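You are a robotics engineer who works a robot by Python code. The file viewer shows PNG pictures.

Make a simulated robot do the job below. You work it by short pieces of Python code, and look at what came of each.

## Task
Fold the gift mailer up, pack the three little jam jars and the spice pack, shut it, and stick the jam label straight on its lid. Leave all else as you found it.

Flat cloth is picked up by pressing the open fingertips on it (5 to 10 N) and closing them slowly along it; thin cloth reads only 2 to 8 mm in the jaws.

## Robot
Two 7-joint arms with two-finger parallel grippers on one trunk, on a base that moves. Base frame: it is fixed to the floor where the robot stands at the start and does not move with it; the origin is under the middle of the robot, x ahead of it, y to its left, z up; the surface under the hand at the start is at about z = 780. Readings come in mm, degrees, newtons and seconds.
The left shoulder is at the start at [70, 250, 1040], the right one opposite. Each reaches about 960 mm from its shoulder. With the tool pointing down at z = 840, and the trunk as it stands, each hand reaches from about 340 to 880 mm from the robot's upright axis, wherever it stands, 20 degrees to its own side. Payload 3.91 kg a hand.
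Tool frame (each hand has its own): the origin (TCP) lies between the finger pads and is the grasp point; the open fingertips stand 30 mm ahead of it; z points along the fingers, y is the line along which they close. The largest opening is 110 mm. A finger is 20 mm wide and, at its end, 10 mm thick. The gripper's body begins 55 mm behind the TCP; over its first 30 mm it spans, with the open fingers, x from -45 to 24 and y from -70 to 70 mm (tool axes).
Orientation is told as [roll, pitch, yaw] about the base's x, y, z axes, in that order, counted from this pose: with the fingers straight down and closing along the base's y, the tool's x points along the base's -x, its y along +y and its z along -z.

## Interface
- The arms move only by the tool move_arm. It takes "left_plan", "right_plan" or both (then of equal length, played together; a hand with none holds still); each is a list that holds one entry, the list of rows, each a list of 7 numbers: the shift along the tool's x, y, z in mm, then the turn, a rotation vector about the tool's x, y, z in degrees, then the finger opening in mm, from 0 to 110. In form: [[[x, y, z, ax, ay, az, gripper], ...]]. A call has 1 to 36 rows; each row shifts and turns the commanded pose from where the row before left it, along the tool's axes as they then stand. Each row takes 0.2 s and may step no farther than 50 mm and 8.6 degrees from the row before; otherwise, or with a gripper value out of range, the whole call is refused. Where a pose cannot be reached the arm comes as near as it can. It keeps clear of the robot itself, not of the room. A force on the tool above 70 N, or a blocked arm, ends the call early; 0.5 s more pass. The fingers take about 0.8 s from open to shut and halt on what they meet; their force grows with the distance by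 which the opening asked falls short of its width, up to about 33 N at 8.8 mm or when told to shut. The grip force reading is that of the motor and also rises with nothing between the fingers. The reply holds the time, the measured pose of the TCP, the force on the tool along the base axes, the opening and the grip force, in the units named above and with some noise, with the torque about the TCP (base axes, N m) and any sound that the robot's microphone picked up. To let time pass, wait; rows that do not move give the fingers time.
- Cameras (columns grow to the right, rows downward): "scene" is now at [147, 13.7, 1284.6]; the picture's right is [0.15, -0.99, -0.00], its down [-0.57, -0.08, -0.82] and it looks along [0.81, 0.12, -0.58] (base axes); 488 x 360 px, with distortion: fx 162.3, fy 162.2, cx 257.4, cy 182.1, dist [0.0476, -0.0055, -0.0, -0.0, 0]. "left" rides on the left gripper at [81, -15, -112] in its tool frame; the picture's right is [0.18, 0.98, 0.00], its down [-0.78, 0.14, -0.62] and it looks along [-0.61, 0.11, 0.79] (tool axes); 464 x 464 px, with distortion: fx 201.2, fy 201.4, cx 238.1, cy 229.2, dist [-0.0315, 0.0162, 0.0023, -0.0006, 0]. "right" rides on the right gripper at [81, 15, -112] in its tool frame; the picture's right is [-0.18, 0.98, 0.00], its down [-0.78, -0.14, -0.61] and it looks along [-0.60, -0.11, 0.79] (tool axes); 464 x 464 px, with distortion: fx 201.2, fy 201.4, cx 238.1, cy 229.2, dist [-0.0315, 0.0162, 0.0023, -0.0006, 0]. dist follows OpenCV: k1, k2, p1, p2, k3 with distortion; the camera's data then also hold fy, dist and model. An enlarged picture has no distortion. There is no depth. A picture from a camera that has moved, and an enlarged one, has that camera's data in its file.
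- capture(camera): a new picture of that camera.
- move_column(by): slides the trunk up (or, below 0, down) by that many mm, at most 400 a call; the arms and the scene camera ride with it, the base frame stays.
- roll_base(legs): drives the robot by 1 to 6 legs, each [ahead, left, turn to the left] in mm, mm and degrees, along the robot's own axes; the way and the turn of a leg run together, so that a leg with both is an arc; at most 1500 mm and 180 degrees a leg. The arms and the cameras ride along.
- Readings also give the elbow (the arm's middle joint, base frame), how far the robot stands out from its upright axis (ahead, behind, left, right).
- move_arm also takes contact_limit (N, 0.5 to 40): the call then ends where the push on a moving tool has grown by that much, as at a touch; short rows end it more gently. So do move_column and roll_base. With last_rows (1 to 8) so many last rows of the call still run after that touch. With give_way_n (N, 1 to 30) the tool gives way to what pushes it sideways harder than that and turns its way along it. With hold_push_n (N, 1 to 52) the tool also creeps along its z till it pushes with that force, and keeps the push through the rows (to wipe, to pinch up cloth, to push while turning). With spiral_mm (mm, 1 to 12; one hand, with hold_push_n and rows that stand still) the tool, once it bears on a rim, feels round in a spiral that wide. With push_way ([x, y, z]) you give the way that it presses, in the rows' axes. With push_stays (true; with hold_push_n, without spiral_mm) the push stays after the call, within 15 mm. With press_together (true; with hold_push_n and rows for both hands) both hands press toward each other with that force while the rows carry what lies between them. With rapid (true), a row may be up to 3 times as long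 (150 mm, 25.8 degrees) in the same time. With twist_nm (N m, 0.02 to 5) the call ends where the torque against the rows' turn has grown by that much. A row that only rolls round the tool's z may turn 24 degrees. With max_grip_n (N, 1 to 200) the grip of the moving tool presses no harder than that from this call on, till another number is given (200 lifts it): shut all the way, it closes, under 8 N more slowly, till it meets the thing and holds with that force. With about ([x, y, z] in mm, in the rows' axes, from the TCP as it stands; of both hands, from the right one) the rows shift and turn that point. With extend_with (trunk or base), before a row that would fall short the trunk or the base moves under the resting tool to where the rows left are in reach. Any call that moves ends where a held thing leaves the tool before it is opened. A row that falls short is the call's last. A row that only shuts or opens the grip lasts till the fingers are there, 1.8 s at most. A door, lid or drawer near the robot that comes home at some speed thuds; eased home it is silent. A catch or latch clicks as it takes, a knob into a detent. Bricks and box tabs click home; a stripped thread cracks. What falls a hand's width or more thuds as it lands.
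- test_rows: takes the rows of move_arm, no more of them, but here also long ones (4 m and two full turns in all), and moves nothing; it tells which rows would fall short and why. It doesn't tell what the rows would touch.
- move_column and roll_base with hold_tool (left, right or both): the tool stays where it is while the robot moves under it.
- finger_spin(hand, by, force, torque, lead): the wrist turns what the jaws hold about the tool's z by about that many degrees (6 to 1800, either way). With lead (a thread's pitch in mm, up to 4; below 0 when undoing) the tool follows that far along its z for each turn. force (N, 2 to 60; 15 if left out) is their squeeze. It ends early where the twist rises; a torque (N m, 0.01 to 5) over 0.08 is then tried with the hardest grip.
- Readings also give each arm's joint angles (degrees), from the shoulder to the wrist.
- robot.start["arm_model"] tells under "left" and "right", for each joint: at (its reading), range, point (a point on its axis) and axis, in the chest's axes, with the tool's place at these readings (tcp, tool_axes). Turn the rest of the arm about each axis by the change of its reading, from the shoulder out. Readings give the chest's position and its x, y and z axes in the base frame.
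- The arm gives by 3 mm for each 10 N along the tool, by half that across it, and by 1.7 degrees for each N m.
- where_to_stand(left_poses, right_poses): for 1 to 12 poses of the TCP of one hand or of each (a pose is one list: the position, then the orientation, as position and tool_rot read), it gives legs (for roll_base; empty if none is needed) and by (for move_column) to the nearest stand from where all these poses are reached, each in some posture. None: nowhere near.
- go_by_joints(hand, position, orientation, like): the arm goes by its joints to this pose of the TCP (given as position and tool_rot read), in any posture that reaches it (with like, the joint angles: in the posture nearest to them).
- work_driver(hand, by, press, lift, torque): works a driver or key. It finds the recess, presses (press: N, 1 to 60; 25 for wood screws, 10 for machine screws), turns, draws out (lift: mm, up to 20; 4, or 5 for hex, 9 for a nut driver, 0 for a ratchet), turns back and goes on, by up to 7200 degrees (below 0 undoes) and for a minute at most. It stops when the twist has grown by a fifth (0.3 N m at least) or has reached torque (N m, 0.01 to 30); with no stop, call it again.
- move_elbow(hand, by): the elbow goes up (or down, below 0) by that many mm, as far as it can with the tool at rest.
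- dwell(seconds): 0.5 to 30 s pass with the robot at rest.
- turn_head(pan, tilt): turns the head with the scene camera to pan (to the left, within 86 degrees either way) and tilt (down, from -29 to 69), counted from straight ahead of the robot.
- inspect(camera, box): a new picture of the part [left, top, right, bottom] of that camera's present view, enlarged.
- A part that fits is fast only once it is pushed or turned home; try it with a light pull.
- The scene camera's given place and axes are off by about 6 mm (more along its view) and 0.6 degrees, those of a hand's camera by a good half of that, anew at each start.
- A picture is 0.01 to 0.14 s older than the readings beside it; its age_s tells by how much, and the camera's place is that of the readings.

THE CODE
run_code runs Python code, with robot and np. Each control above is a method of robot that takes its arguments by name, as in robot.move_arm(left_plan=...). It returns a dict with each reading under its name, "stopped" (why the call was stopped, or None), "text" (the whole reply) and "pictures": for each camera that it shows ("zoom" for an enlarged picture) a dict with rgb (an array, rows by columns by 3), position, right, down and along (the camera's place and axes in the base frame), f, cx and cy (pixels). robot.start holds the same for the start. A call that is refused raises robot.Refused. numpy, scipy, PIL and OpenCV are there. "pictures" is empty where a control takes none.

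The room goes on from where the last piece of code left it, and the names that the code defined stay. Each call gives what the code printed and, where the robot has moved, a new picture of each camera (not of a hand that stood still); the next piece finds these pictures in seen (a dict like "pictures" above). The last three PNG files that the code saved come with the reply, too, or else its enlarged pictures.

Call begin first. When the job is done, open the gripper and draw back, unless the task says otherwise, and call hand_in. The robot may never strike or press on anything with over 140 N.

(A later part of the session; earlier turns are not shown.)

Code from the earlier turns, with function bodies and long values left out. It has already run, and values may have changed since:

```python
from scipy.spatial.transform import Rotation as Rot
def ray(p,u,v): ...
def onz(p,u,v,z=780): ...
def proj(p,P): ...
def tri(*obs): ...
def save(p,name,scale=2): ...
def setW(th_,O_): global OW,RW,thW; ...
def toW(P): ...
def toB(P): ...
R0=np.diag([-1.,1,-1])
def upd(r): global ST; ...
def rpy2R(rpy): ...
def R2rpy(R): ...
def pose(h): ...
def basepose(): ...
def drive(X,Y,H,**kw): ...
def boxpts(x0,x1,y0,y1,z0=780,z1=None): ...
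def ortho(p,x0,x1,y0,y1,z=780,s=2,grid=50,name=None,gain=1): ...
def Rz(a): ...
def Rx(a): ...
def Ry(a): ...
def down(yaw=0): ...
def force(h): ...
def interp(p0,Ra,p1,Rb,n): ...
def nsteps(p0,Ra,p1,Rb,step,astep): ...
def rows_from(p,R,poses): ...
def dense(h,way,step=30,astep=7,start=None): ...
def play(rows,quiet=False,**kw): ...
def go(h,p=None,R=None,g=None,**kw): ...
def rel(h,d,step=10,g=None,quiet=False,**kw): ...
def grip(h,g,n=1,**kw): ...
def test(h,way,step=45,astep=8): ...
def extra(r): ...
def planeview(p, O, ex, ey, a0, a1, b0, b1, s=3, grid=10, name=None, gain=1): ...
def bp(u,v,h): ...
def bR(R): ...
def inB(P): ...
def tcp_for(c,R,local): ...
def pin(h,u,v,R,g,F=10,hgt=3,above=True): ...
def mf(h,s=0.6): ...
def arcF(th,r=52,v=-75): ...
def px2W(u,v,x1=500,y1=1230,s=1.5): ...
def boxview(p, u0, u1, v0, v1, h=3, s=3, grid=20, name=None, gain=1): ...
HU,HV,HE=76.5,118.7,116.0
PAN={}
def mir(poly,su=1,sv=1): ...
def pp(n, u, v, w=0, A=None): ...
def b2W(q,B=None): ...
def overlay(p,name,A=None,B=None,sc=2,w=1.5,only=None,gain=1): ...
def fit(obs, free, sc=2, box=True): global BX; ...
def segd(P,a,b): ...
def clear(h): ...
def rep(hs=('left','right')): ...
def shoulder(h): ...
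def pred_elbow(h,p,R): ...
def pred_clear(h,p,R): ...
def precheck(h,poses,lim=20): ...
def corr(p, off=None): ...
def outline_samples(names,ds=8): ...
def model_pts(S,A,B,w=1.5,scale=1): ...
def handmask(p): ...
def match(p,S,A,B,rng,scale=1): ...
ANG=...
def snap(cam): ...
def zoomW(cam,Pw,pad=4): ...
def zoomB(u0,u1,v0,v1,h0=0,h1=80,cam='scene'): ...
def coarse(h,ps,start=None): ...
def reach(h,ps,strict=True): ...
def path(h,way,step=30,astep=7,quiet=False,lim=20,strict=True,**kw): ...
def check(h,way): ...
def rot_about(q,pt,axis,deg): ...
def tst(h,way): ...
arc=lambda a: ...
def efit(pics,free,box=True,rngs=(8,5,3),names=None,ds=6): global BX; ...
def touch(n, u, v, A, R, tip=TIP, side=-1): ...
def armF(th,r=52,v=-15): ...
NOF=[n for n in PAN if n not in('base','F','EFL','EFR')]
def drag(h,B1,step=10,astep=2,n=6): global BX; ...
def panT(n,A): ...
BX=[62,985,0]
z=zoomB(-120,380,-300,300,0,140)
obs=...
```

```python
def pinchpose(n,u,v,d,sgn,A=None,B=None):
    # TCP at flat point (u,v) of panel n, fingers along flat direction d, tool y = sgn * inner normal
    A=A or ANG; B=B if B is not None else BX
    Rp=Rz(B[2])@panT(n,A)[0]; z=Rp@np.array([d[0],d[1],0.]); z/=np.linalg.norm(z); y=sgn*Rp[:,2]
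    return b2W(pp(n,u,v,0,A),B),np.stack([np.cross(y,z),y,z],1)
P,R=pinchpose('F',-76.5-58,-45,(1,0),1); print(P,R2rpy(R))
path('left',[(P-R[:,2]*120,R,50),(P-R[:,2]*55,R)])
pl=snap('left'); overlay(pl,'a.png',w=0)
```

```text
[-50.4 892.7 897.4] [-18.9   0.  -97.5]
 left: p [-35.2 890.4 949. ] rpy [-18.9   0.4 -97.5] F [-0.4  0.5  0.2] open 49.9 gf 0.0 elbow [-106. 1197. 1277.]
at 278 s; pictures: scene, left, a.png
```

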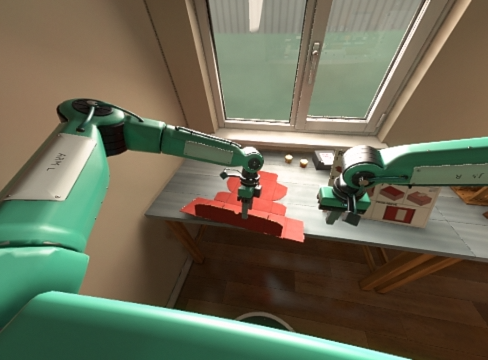

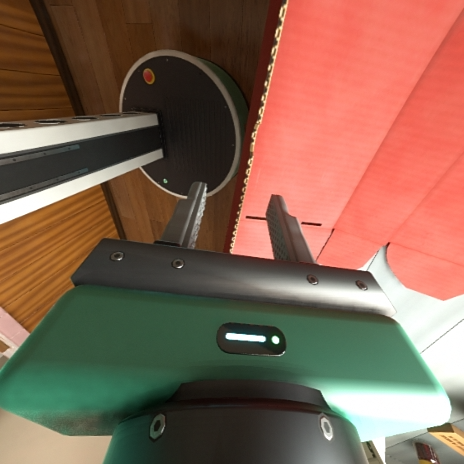

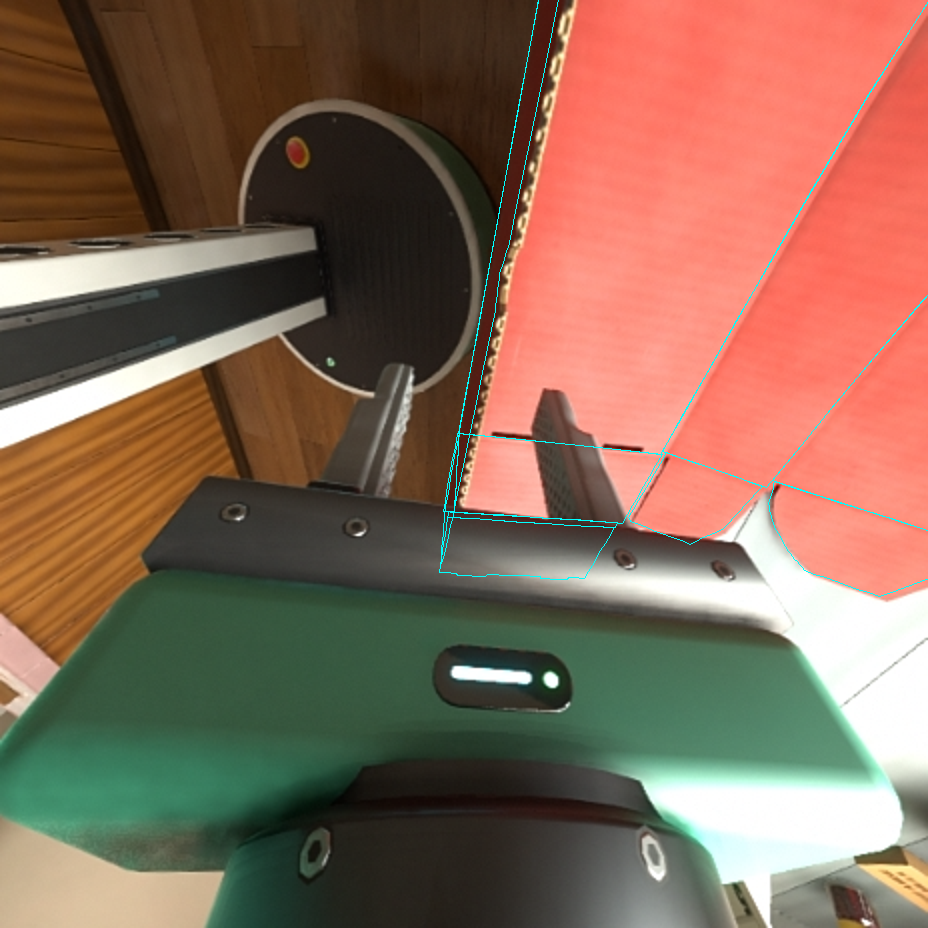

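```python
ANG['F']=88.5
P,R=pinchpose('F',-76.5-58,-45,(1,0),1)
go('left',P,R,50,step=10,quiet=True); grip('left',0); grip('left',0,n=2)
drag('left',[66,985,0])
grip('left',36); p,R=pose('left'); path('left',[(p-R[:,2]*70,R),([60,1030,1110],down(-90))],step=20)
z=zoomB(-120,380,-300,300,0,140); efit([z],['tilt','B','L'],names=NOF,rngs=(6,4,3)); overlay(z,'a.png',w=0)
```

```text
left: p [-47.8 894.4 895.2] rpy [-22.1  -0.2 -97.7] F [ 0.  -0.5  0.3] open 2.6 gf 32.7 elbow [-100. 1193. 1242.]
 left: p [-47.8 894.3 895.2] rpy [-22.1  -0.2 -97.7] F [-0.4  0.7  0.3] open 2.4 gf 32.8 elbow [-101. 1191. 1243.]
 left: p [ 23.7 942.5 895.3] rpy [-22.3  -0.1 -89.9] F [ 0.3 -1.   0.5] open 2.4 gf 32.8 elbow [-107. 1209. 1234.]
 left: p [ 23.7 942.1 895.4] rpy [-22.4  -0.1 -89.9] F [ 0.1 -0.9  0.5] open 35.6 gf 0.1 elbow [-107. 1209. 1234.]
 left: p [  58.5 1030.2 1108.4] rpy [  0.3  -0.6 -90.5] F [ 0.9 -0.3 -0.2] open 35.6 gf 0.1 elbow [-193. 1304. 1341.]
  !!! clearance card/wall left (476, 38)
efit n [223] res 0.26 BX [ 65.2 987.4  -0.3] {'tilt': 24.0, 'B': 24.8, 'L': -1.0}
at 288 s; pictures: scene, left, a.png
```

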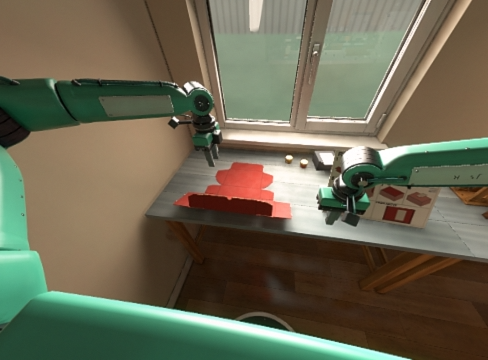

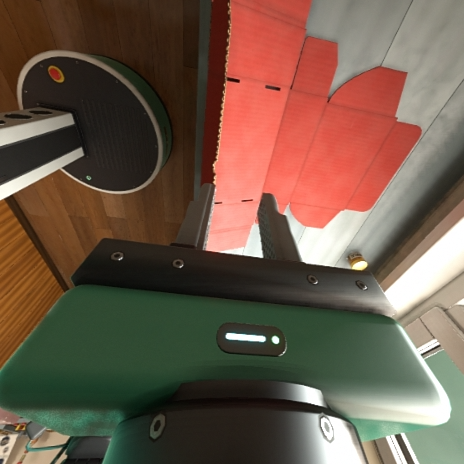

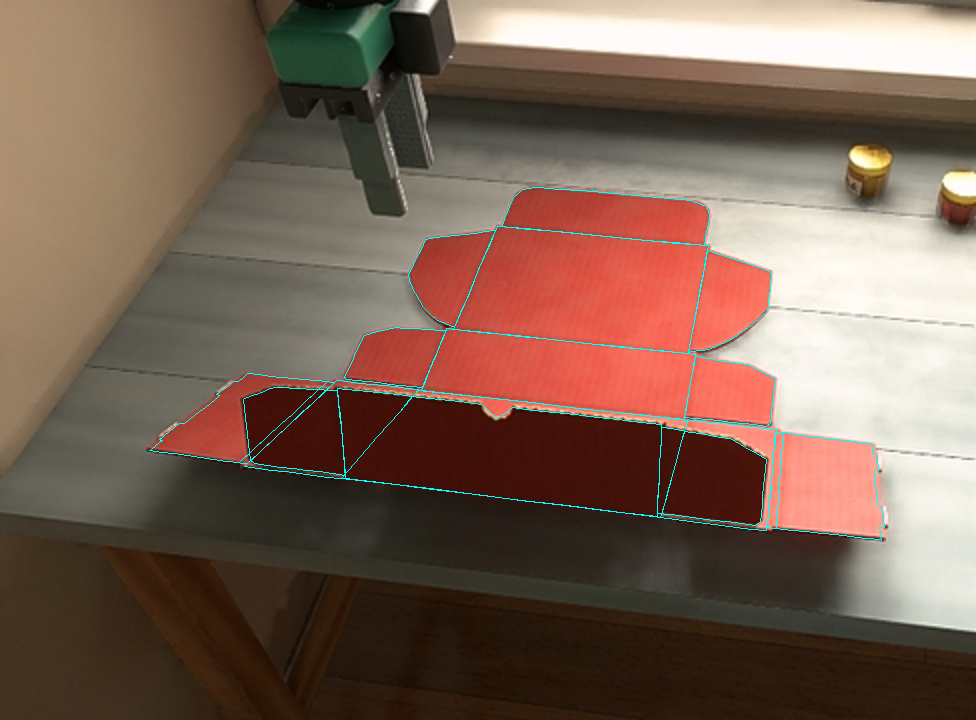

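```python
path('left',[(bp(10,0,290),bR(R0),100),(bp(10,0,80),bR(R0))],quiet=True)
path('left',[(bp(8,0,46),bR(R0)),(bp(-22,0,46),bR(R0))],step=6,quiet=True)
pin('left',-22,0,R0,100,F=22,above=False)
ANG['tilt']=0
z=zoomB(-120,380,-300,300,0,140); efit([z],['B','L'],names=NOF,rngs=(8,5,3)); overlay(z,'a.png',w=0)
Rl=bR(Rx(55)@R0)
def liftB(th,r=100,v=-133): return (b2W(pp('B',76.5+r,v,-10,dict(ANG,B=th)))-Rl[:,2]*30,Rl)
pa=liftB(14,v=-215)[0]
check('right',[(pa+[-60,0,160],Rl),(pa+[0,0,40],Rl),(pa,Rl)]+[liftB(t) for t in range(14,100,6)])
```

```text
>> stopped in row 4 (left hand): the force on the tool changed by as much as was asked; the commanded pose now lies on the row's line, as far along as the tool got
  STOP: stopped in row 4 (left hand): the force on the tool changed by as much as was asked; the commanded pose now lies on the row's line, as far along as the tool got
 left: p [ 40.4 988.3 812.5] rpy [-0.1 -0.3 -0.1] F [-3.5  2.9 21.2] open 100.3 gf 0.6 elbow [-128. 1246. 1213.]
efit n [201] res 0.29 BX [ 61.1 987.1  -0.4] {'B': 25.4, 'L': -3.6}
  test: right hand would fall short: row 16, 17, 18 (row 16: joint 7 at its end (1 is at the shoulder); short by 21.0 mm and 0.0 degrees; another posture of the arm reaches the last pose; with extend_with the robot looks for a place from which the rows are in reach)
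right card -19 wall 687 reach 781
at 299 s; pictures: scene, left, a.png
```

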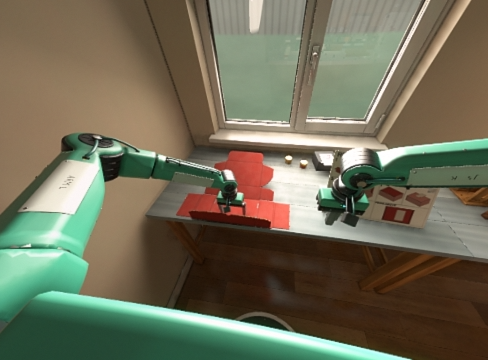

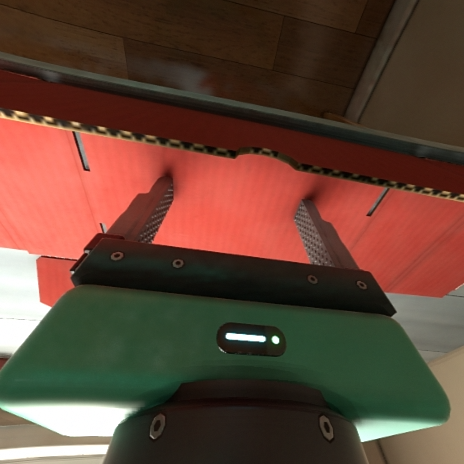

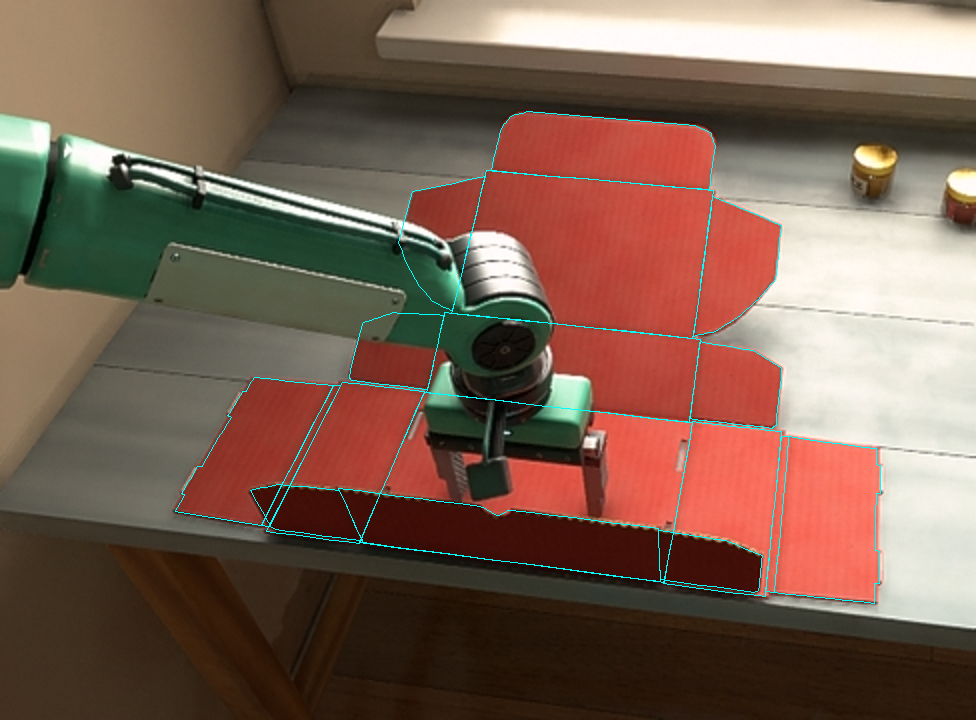

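```python
def liftB(th,r=102,v=-138):
    R=bR(Rz(np.interp(th,[14,70,100],[-25,0,8]))@Rx(np.interp(th,[14,70],[45,50]))@R0)
    return (b2W(pp('B',76.5+r,v,-10,dict(ANG,B=th)))-R[:,2]*30,R)
rel('left',[0,0,12],step=4,quiet=True)
r=drive(-480,770,0,hold_tool='left'); extra(r); rep()
pin('left',-22,0,R0,100,F=22,above=False)
p1,Rl=liftB(14); pa=p1+Rz(BX[2]-25)@np.array([0,-42,0])
check('right',[(pa+[-60,0,170],Rl),(pa+[0,0,60],Rl),(pa,Rl)]+[liftB(t) for t in range(14,100,6)])
```

```text
drive None [-476.1  770.6    0.1] [573.0, 290.0, 577.0, 588.0]
 left: p [ 43.7 988.5 815.1] rpy [ 0.1 -0.4 -0.1] F [-0.1  0.   0.3] open 100.2 gf 0.1 elbow [ -91. 1260. 1226.]
 right: p [ -36.8  607.8 1036.1] rpy [0.3 0.1 0.4] F [-0.6  0.1 -0.7] open 0.0 gf 24.0 elbow [-124.  264. 1344.]
  >> stopped in row 4 (left hand): the force on the tool changed by as much as was asked; the commanded pose now lies on the row's line, as far along as the tool got
  STOP: stopped in row 4 (left hand): the force on the tool changed by as much as was asked; the commanded pose now lies on the row's line, as far along as the tool got
 left: p [ 41.7 984.9 814. ] rpy [-0.  -0.3 -0.7] F [-2.4  2.6 21.8] open 100.1 gf 0.1 elbow [ -94. 1264. 1216.]
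right card 56 wall 653 reach 670 ok
at 306 s; pictures: scene, right
```

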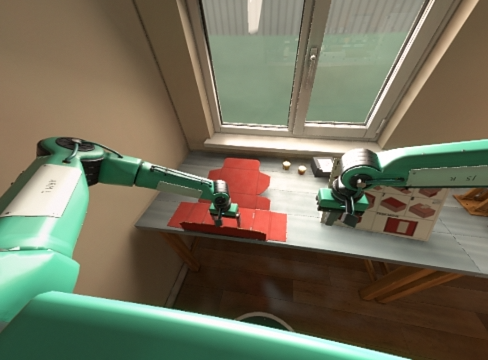

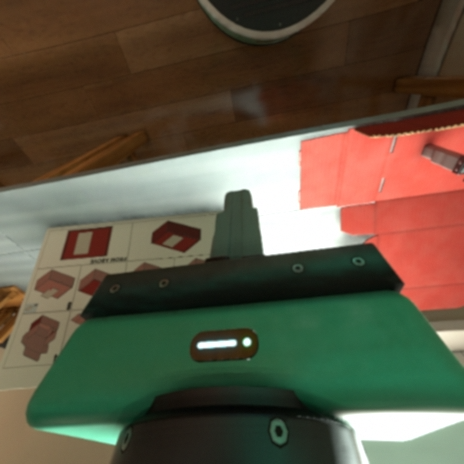

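```python
upd(robot.turn_head(pan=10,tilt=52))
z=zoomB(-120,380,-300,300,0,140); efit([z],['B','L'],names=NOF,rngs=(8,5,3))
p1,Rl=liftB(14); pa=p1+np.array([-6,-42,0])
path('right',[(pa+[-60,0,170],Rl),(pa+[0,0,60],Rl)])
go('right',pa,Rl,step=10,contact_limit=4)
go('right',p1,Rl,step=6)
save(snap('right'),'a.png')
z=zoomB(0,380,-300,100,0,140); overlay(z,'b.png',w=0)
```

```text
efit n [203] res 0.3 BX [ 61.1 986.7  -0.3] {'B': 23.4, 'L': -3.7}
 right: p [222.6 788.5 878.8] rpy [ 44.9  -0.1 -25.6] F [ 0.6 -0.6  0. ] open 0.0 gf 23.9 elbow [ -41.  383. 1148.]
  !!! clearance card/wall right (68, 692)
 right: p [221.6 783.7 817.8] rpy [ 44.9   0.1 -25.1] F [-0.   0.7 -0.4] open 0.0 gf 24.1 elbow [ -49.  396. 1102.]
  !!! clearance card/wall right (47, 698)
 right: p [232.5 827.3 817.2] rpy [ 44.8   0.1 -25.2] F [-1.5 -4.7 -0.4] open 0.0 gf 24.0 elbow [ -39.  440. 1097.]
at 316 s; pictures: scene, right, a.png, b.png
```

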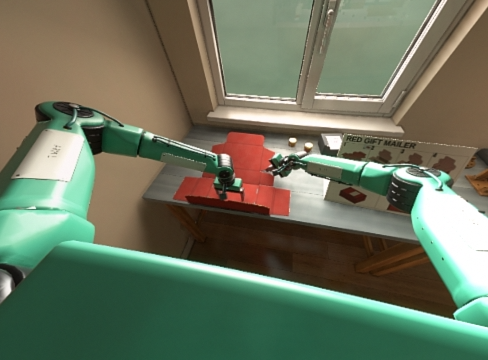

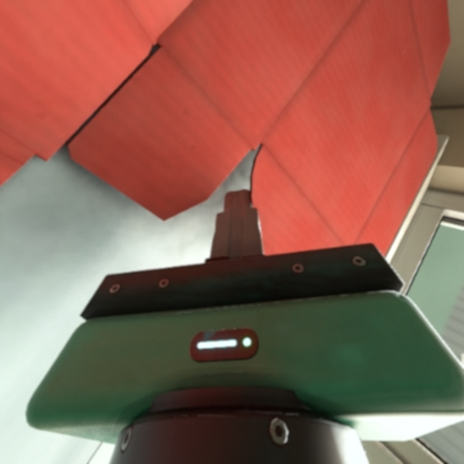

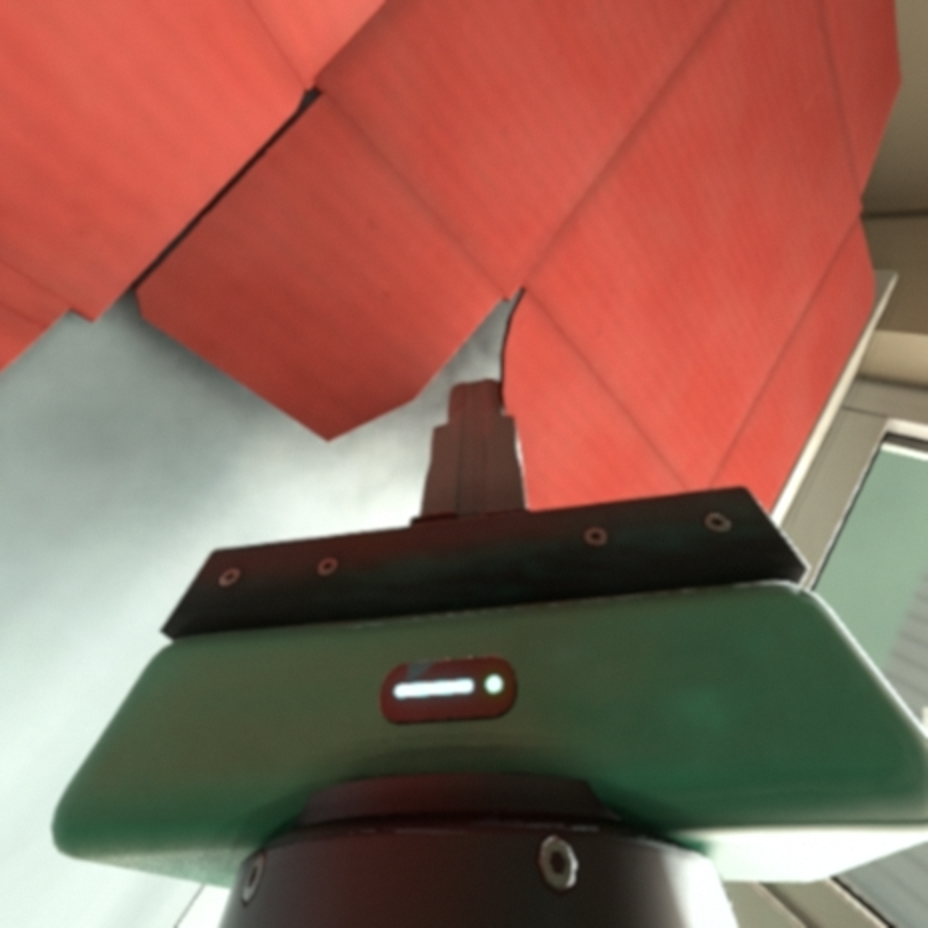

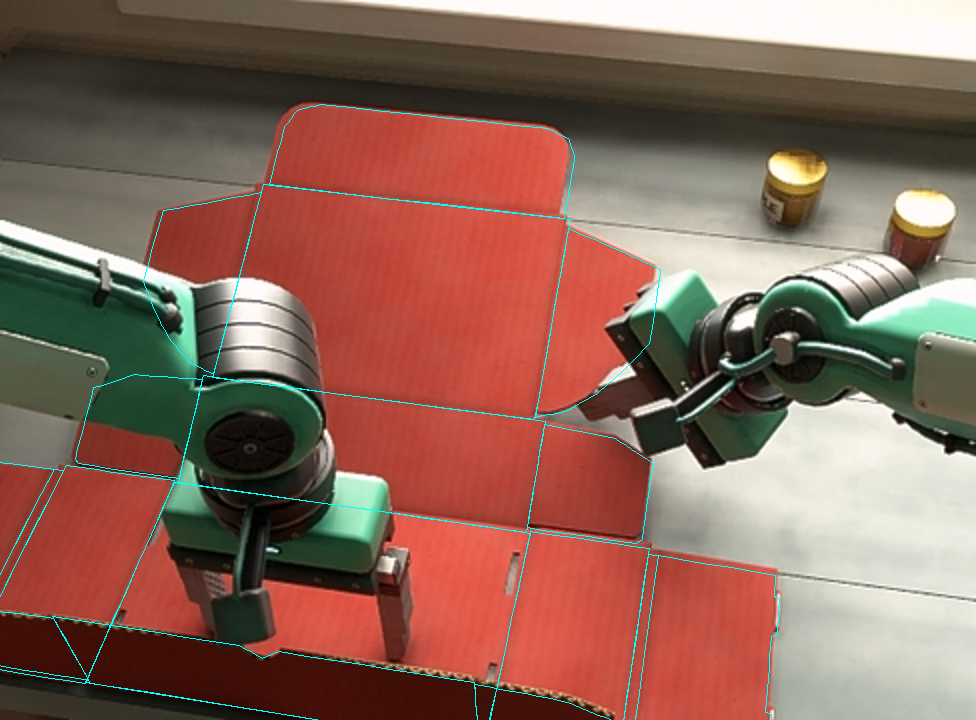

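```python
for ths in ([20,26,32],[38,44,50],[56,62,68]):
    path('right',[liftB(t) for t in ths],step=6,quiet=True); print(ths[-1],mf('right',0.6))
z=zoomB(-100,300,-300,300,0,260); save(z,'b.png')
```

```text
32 [-2.2 -1.9 -4.7]
50 [-3.3 -1.  -7.8]
68 [ 1.1 -1.9 -5.5]
at 323 s; pictures: scene, right, b.png
```

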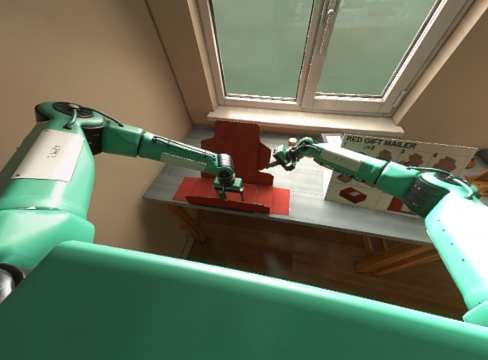

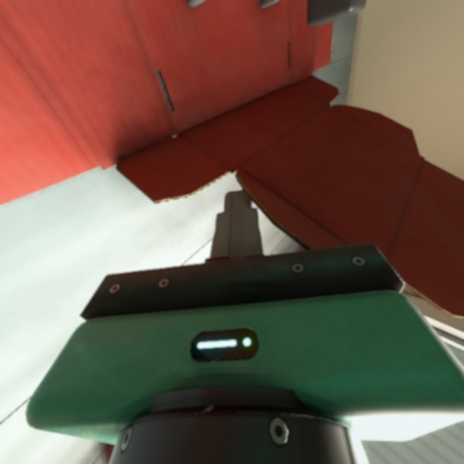

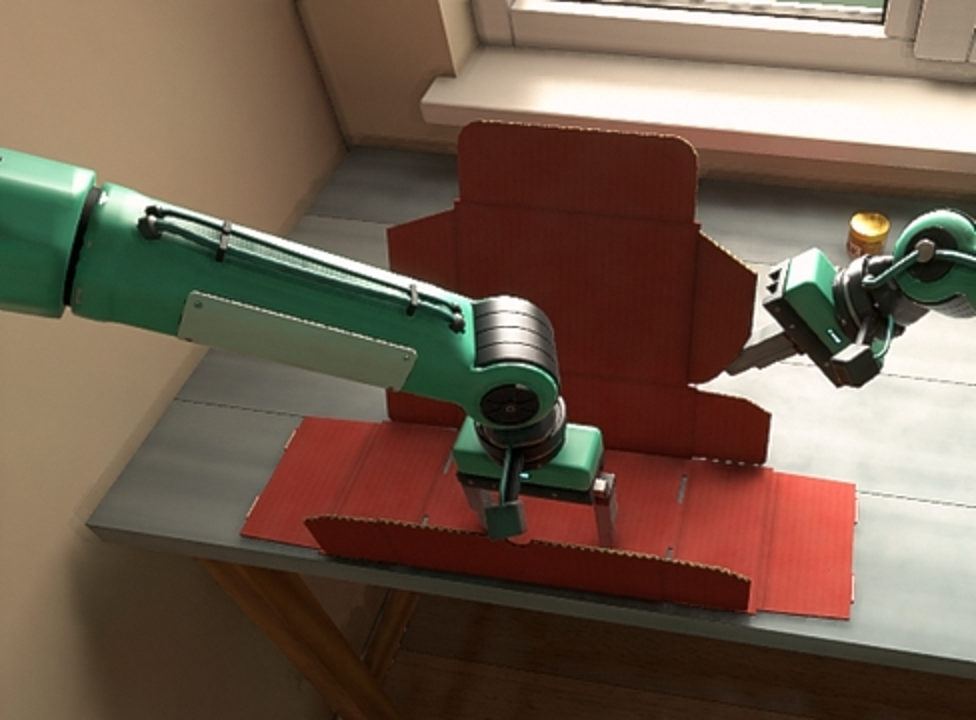

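```python
def liftB(th,r=102,v=-138):
    R=bR(Rz(np.interp(th,[14,70,100],[-25,0,12]))@Rx(np.interp(th,[14,70,85],[45,50,60]))@R0)
    return (b2W(pp('B',76.5+r,v,-10,dict(ANG,B=th)))-R[:,2]*30,R)
path('right',[liftB(60,98),liftB(50,96),liftB(42,96),liftB(42,96,-120)],step=6,quiet=True); print(mf('right',0.6))
z=zoomB(-100,300,-300,300,0,260); save(z,'a.png')
for ths in ([50,56,62,68],[74,80],[86,92]):
    path('right',[liftB(t,96,-118) for t in ths],step=6,quiet=True); print(ths[-1],mf('right',0.6))
z=zoomB(-100,200,-300,300,0,300); ANG['B']=88; ANG['L']=5; ANG['DR']=10; overlay(z,'b.png',w=0)
```

```text
[ 0.9 -8.3  0.3]
68 [ 1.5 -2.8 -3.3]
80 [ 1.8 -1.8 -0.7]
92 [-0.   0.1 -0.1]
at 333 s; pictures: scene, right, a.png, b.png
```

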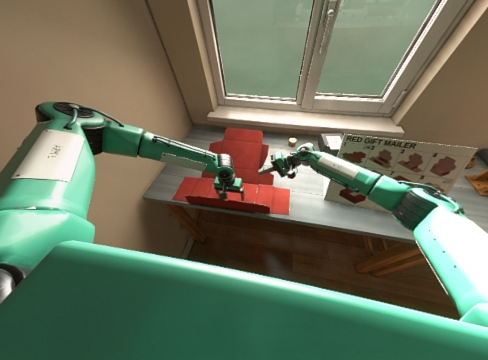

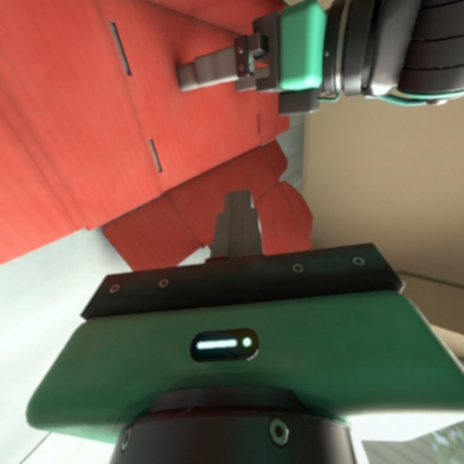

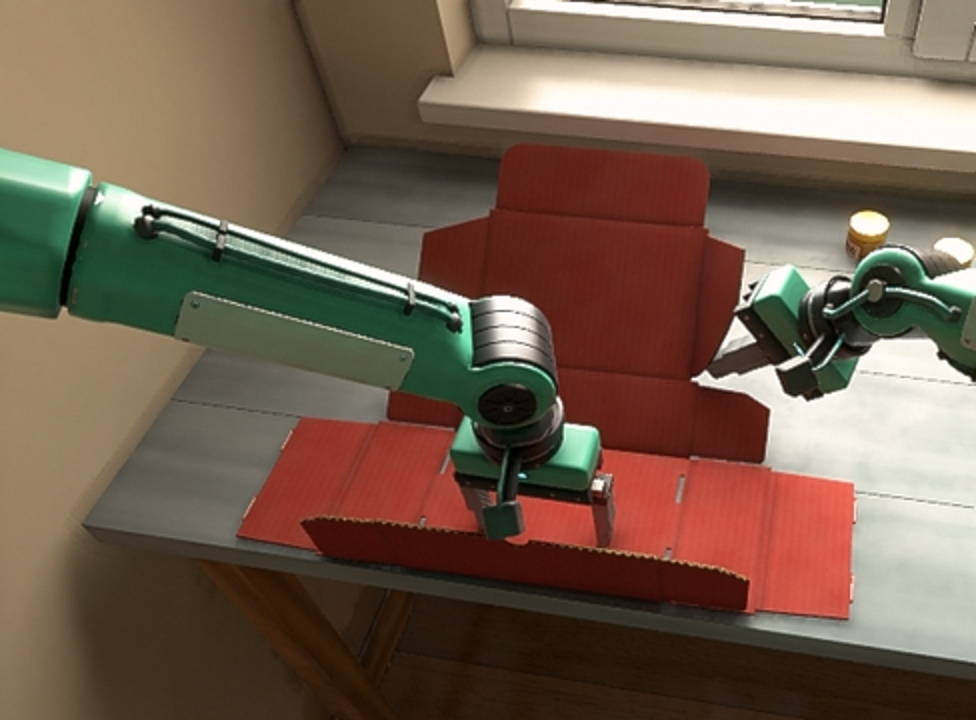

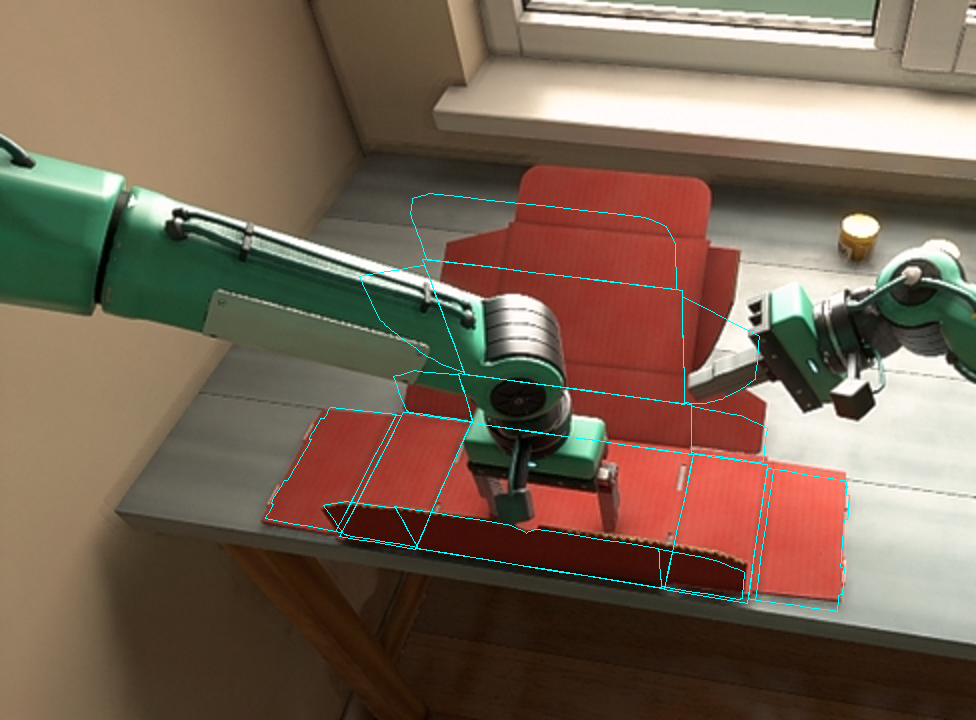

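```python
p,R=pose('right')
path('right',[(p+[-20,-70,50],R),([20,700,1080],down(0))],quiet=True)
z=zoomB(-100,330,-300,300,0,240)
ANG.update(B=42,L=0,DR=50); BX=[63,986,1]
efit([z],['B','L','DR'],names=NOF,rngs=(14,10,6,4,3)); overlay(z,'a.png',w=0)
```

```text
efit n [201] res 0.3 BX [ 63.9 988.5   1.3] {'B': 33.3, 'L': -5.5, 'DR': 55.9}
at 336 s; pictures: scene, right, a.png
```

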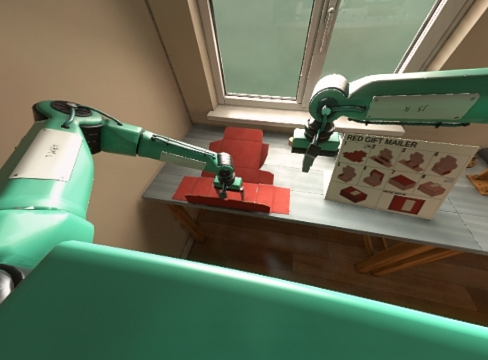

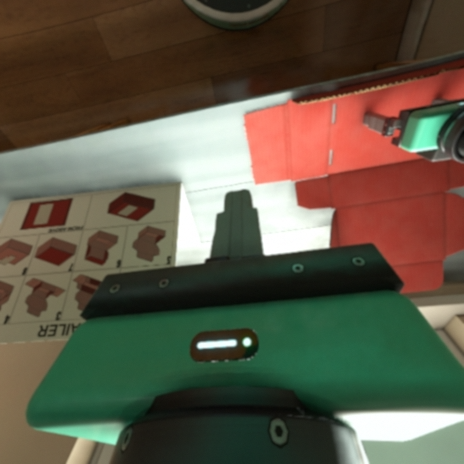

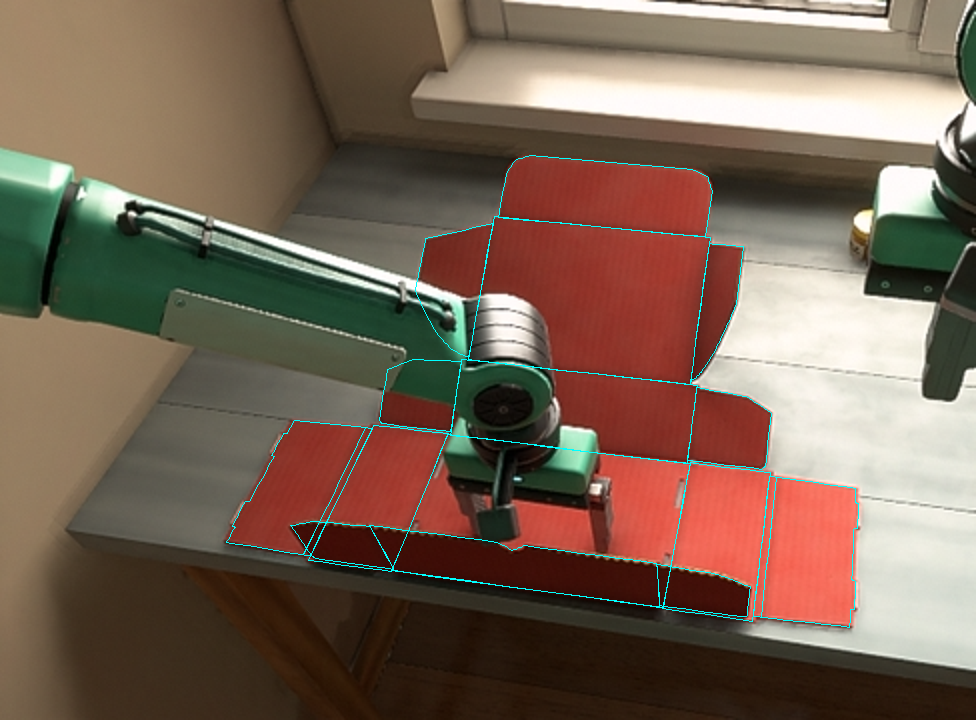

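```python
def liftB(th,r=115,v=-85):
    R=bR(Rz(np.interp(th,[20,70,100],[-10,0,10]))@Rx(65)@R0)
    return (b2W(pp('B',76.5+r,v,-10,dict(ANG,B=th)))-R[:,2]*30,R)
p1,Rl=liftB(21); pa=p1+np.array([-10,-62,0])
print(inB(p1+Rl[:,2]*30), pp('L',76.5+105,-109,-1.5))
way=[(pa+[-70,-10,170],Rl),(pa+[0,-10,60],Rl),(pa,Rl)]
check('right',way+[liftB(t) for t in range(21,100,6)])
```

```text
[187.4 -85.   33.4] [ 166.4 -109.    55.4]
right card 9 wall 649 reach 730 ok
at 336 s; pictures: scene
```

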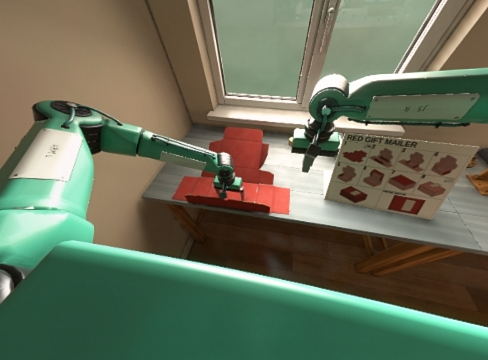

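```python
def liftB(th,r=122,v=-85):
    R=bR(Rz(np.interp(th,[21,70,100],[-14,0,10]))@Rx(63)@R0)
    return (b2W(pp('B',76.5+r,v,-10,dict(ANG,B=th)))-R[:,2]*30,R)
def tipat(u,v,h,R): return (bp(u,v,h)-bR(R)[:,2]*30,bR(R))
Re=Rz(-25)@Rx(48)@R0
way=[tipat(130,-165,200,Re),tipat(180,-160,130,Re),tipat(182,-150,65,Re),tipat(187,-122,45,Rz(-18)@Rx(56)@R0),liftB(21)]
check('right',way+[liftB(t) for t in range(21,100,6)])
path('right',way[:2]); path('right',way[2:],step=7)
z=zoomB(0,380,-300,100,0,140); overlay(z,'b.png',w=0)
```

```text
right card 52 wall 643 reach 722 ok
 right: p [237.1 811.6 927.2] rpy [ 48.3   0.3 -23.5] F [-0.1  0.6  0.9] open 0.0 gf 23.2 elbow [ -40.  394. 1125.]
 right: p [257.4 877.3 826.7] rpy [ 62.8   0.1 -13. ] F [ 1.9 -8.5  0.8] open 0.0 gf 23.6 elbow [ -75.  504. 1007.]
  !!! clearance card/wall right (61, 647)
at 343 s; pictures: scene, right, b.png
```

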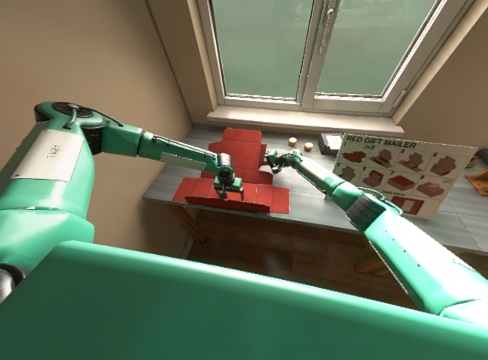

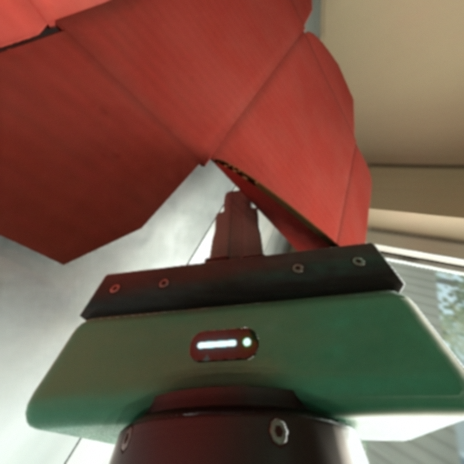

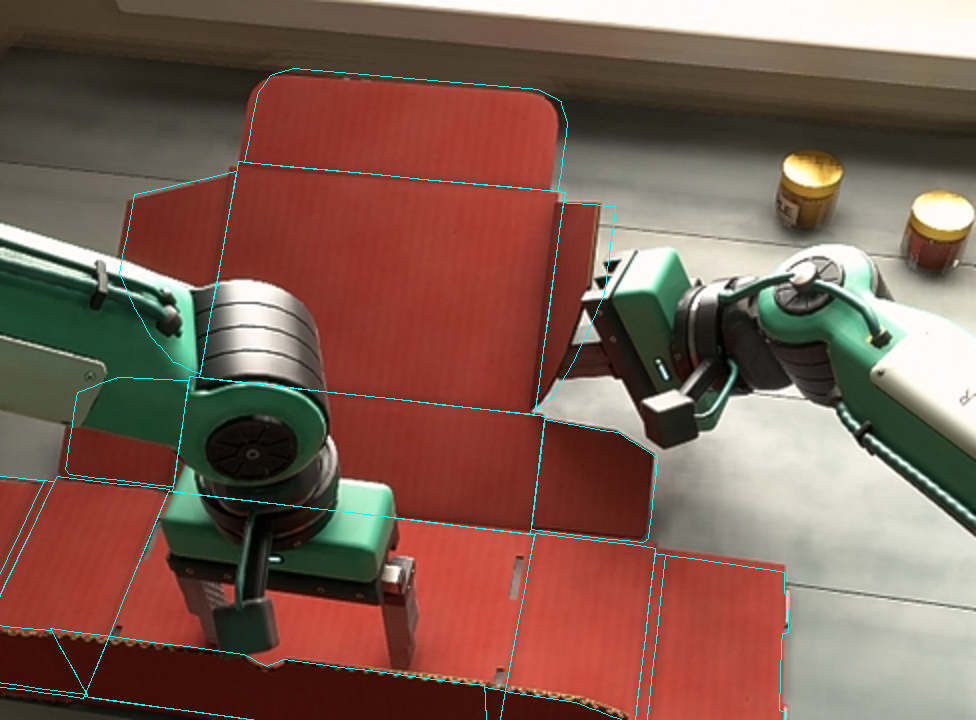

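```python
go('right',*liftB(21,v=-93),step=4); print(mf('right'))
for ths in ([27,33,39],[45,51,57],[63,69,75]):
    path('right',[liftB(t,v=np.interp(t,[21,75],[-93,-88])) for t in ths],step=6,quiet=True); print(ths[-1],mf('right',0.6))
z=zoomB(-100,300,-300,300,0,300); ANG.update(B=68,L=10); overlay(z,'b.png',w=0); save(snap('right'),'a.png')
```

```text
right: p [253.  877.5 830.9] rpy [ 63.1   0.  -12.7] F [ 1.7 -4.7 -0.8] open 0.0 gf 23.5 elbow [ -79.  498. 1006.]
  !!! clearance card/wall right (61, 648)
[ 2.3 -3.5  0.3]
39 [ 0.1 -1.4 -0.6]
57 [ 1.6 -2.2 -0.3]
75 [ 1.1 -0.7 -1.5]
at 352 s; pictures: scene, right, b.png, a.png
```

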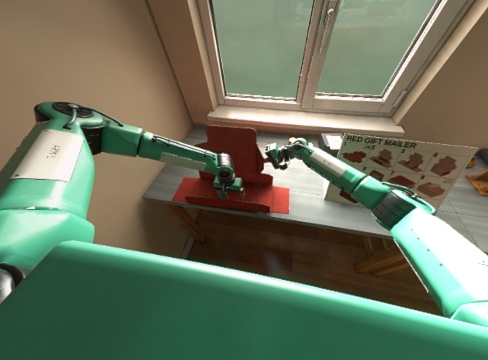

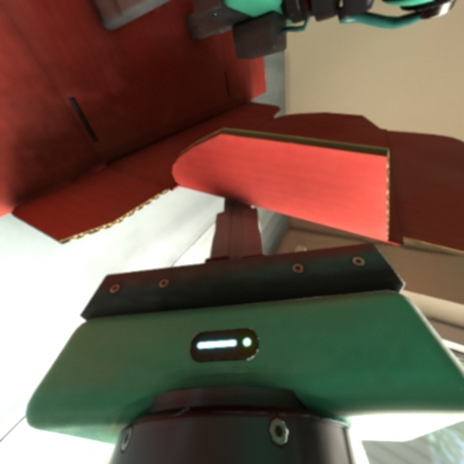

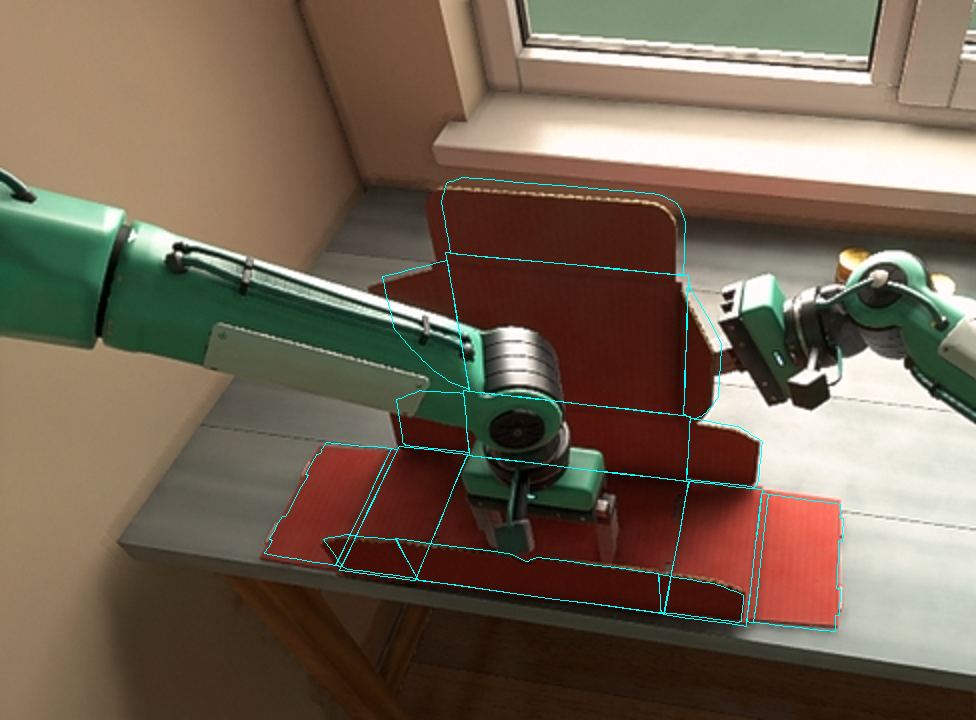

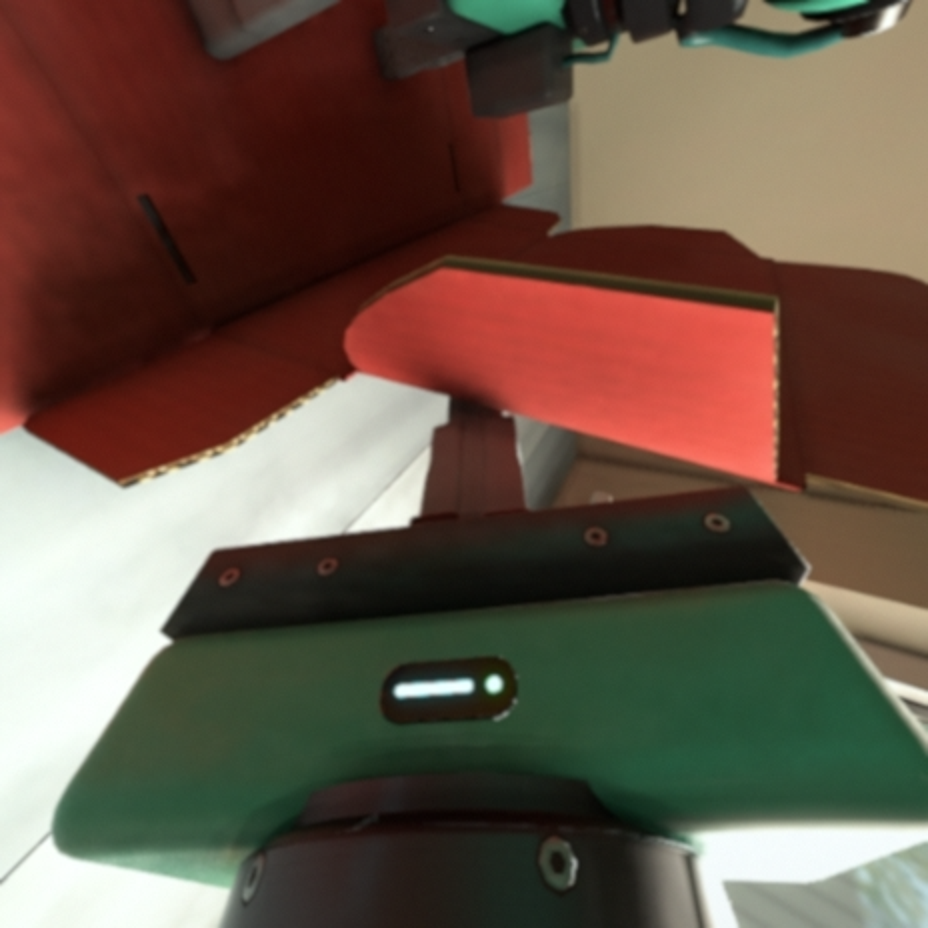

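```python
path('right',[liftB(t,v=-84) for t in (81,87,92,96)],step=5,quiet=True); print(mf('right',1.0), force('left'))
z=zoomB(-100,300,-300,300,0,300); save(z,'a.png')
path('right',[liftB(t,v=-84) for t in (90,80,70,60,50,45)],step=7,quiet=True); print(mf('right',0.6))
p,R=pose('right')
path('right',[(p-R[:,2]*45,R),tipat(165,-165,150,Re),tipat(130,-185,210,Re)],step=12)
z=zoomB(-100,300,-300,300,0,300); ANG.update(B=55,L=-3)
efit([z],['B','L','DR'],names=NOF,rngs=(14,10,6,4,3)); overlay(z,'b.png',w=0)
```

```text
[1.4 0.  0.2] [-0.8  2.  22. ]
[0.  0.2 0.1]
 right: p [ 188.7  783.6 1009.3] rpy [ 48.2  -0.1 -23.6] F [ 0.  -0.4 -0.2] open 0.0 gf 23.7 elbow [ -58.  337. 1172.]
efit n [99] res 0.3 BX [ 63.1 990.2   2.4] {'B': 56.4, 'L': -3.0, 'DR': 55.9}
at 364 s; pictures: scene, right, a.png, b.png
```

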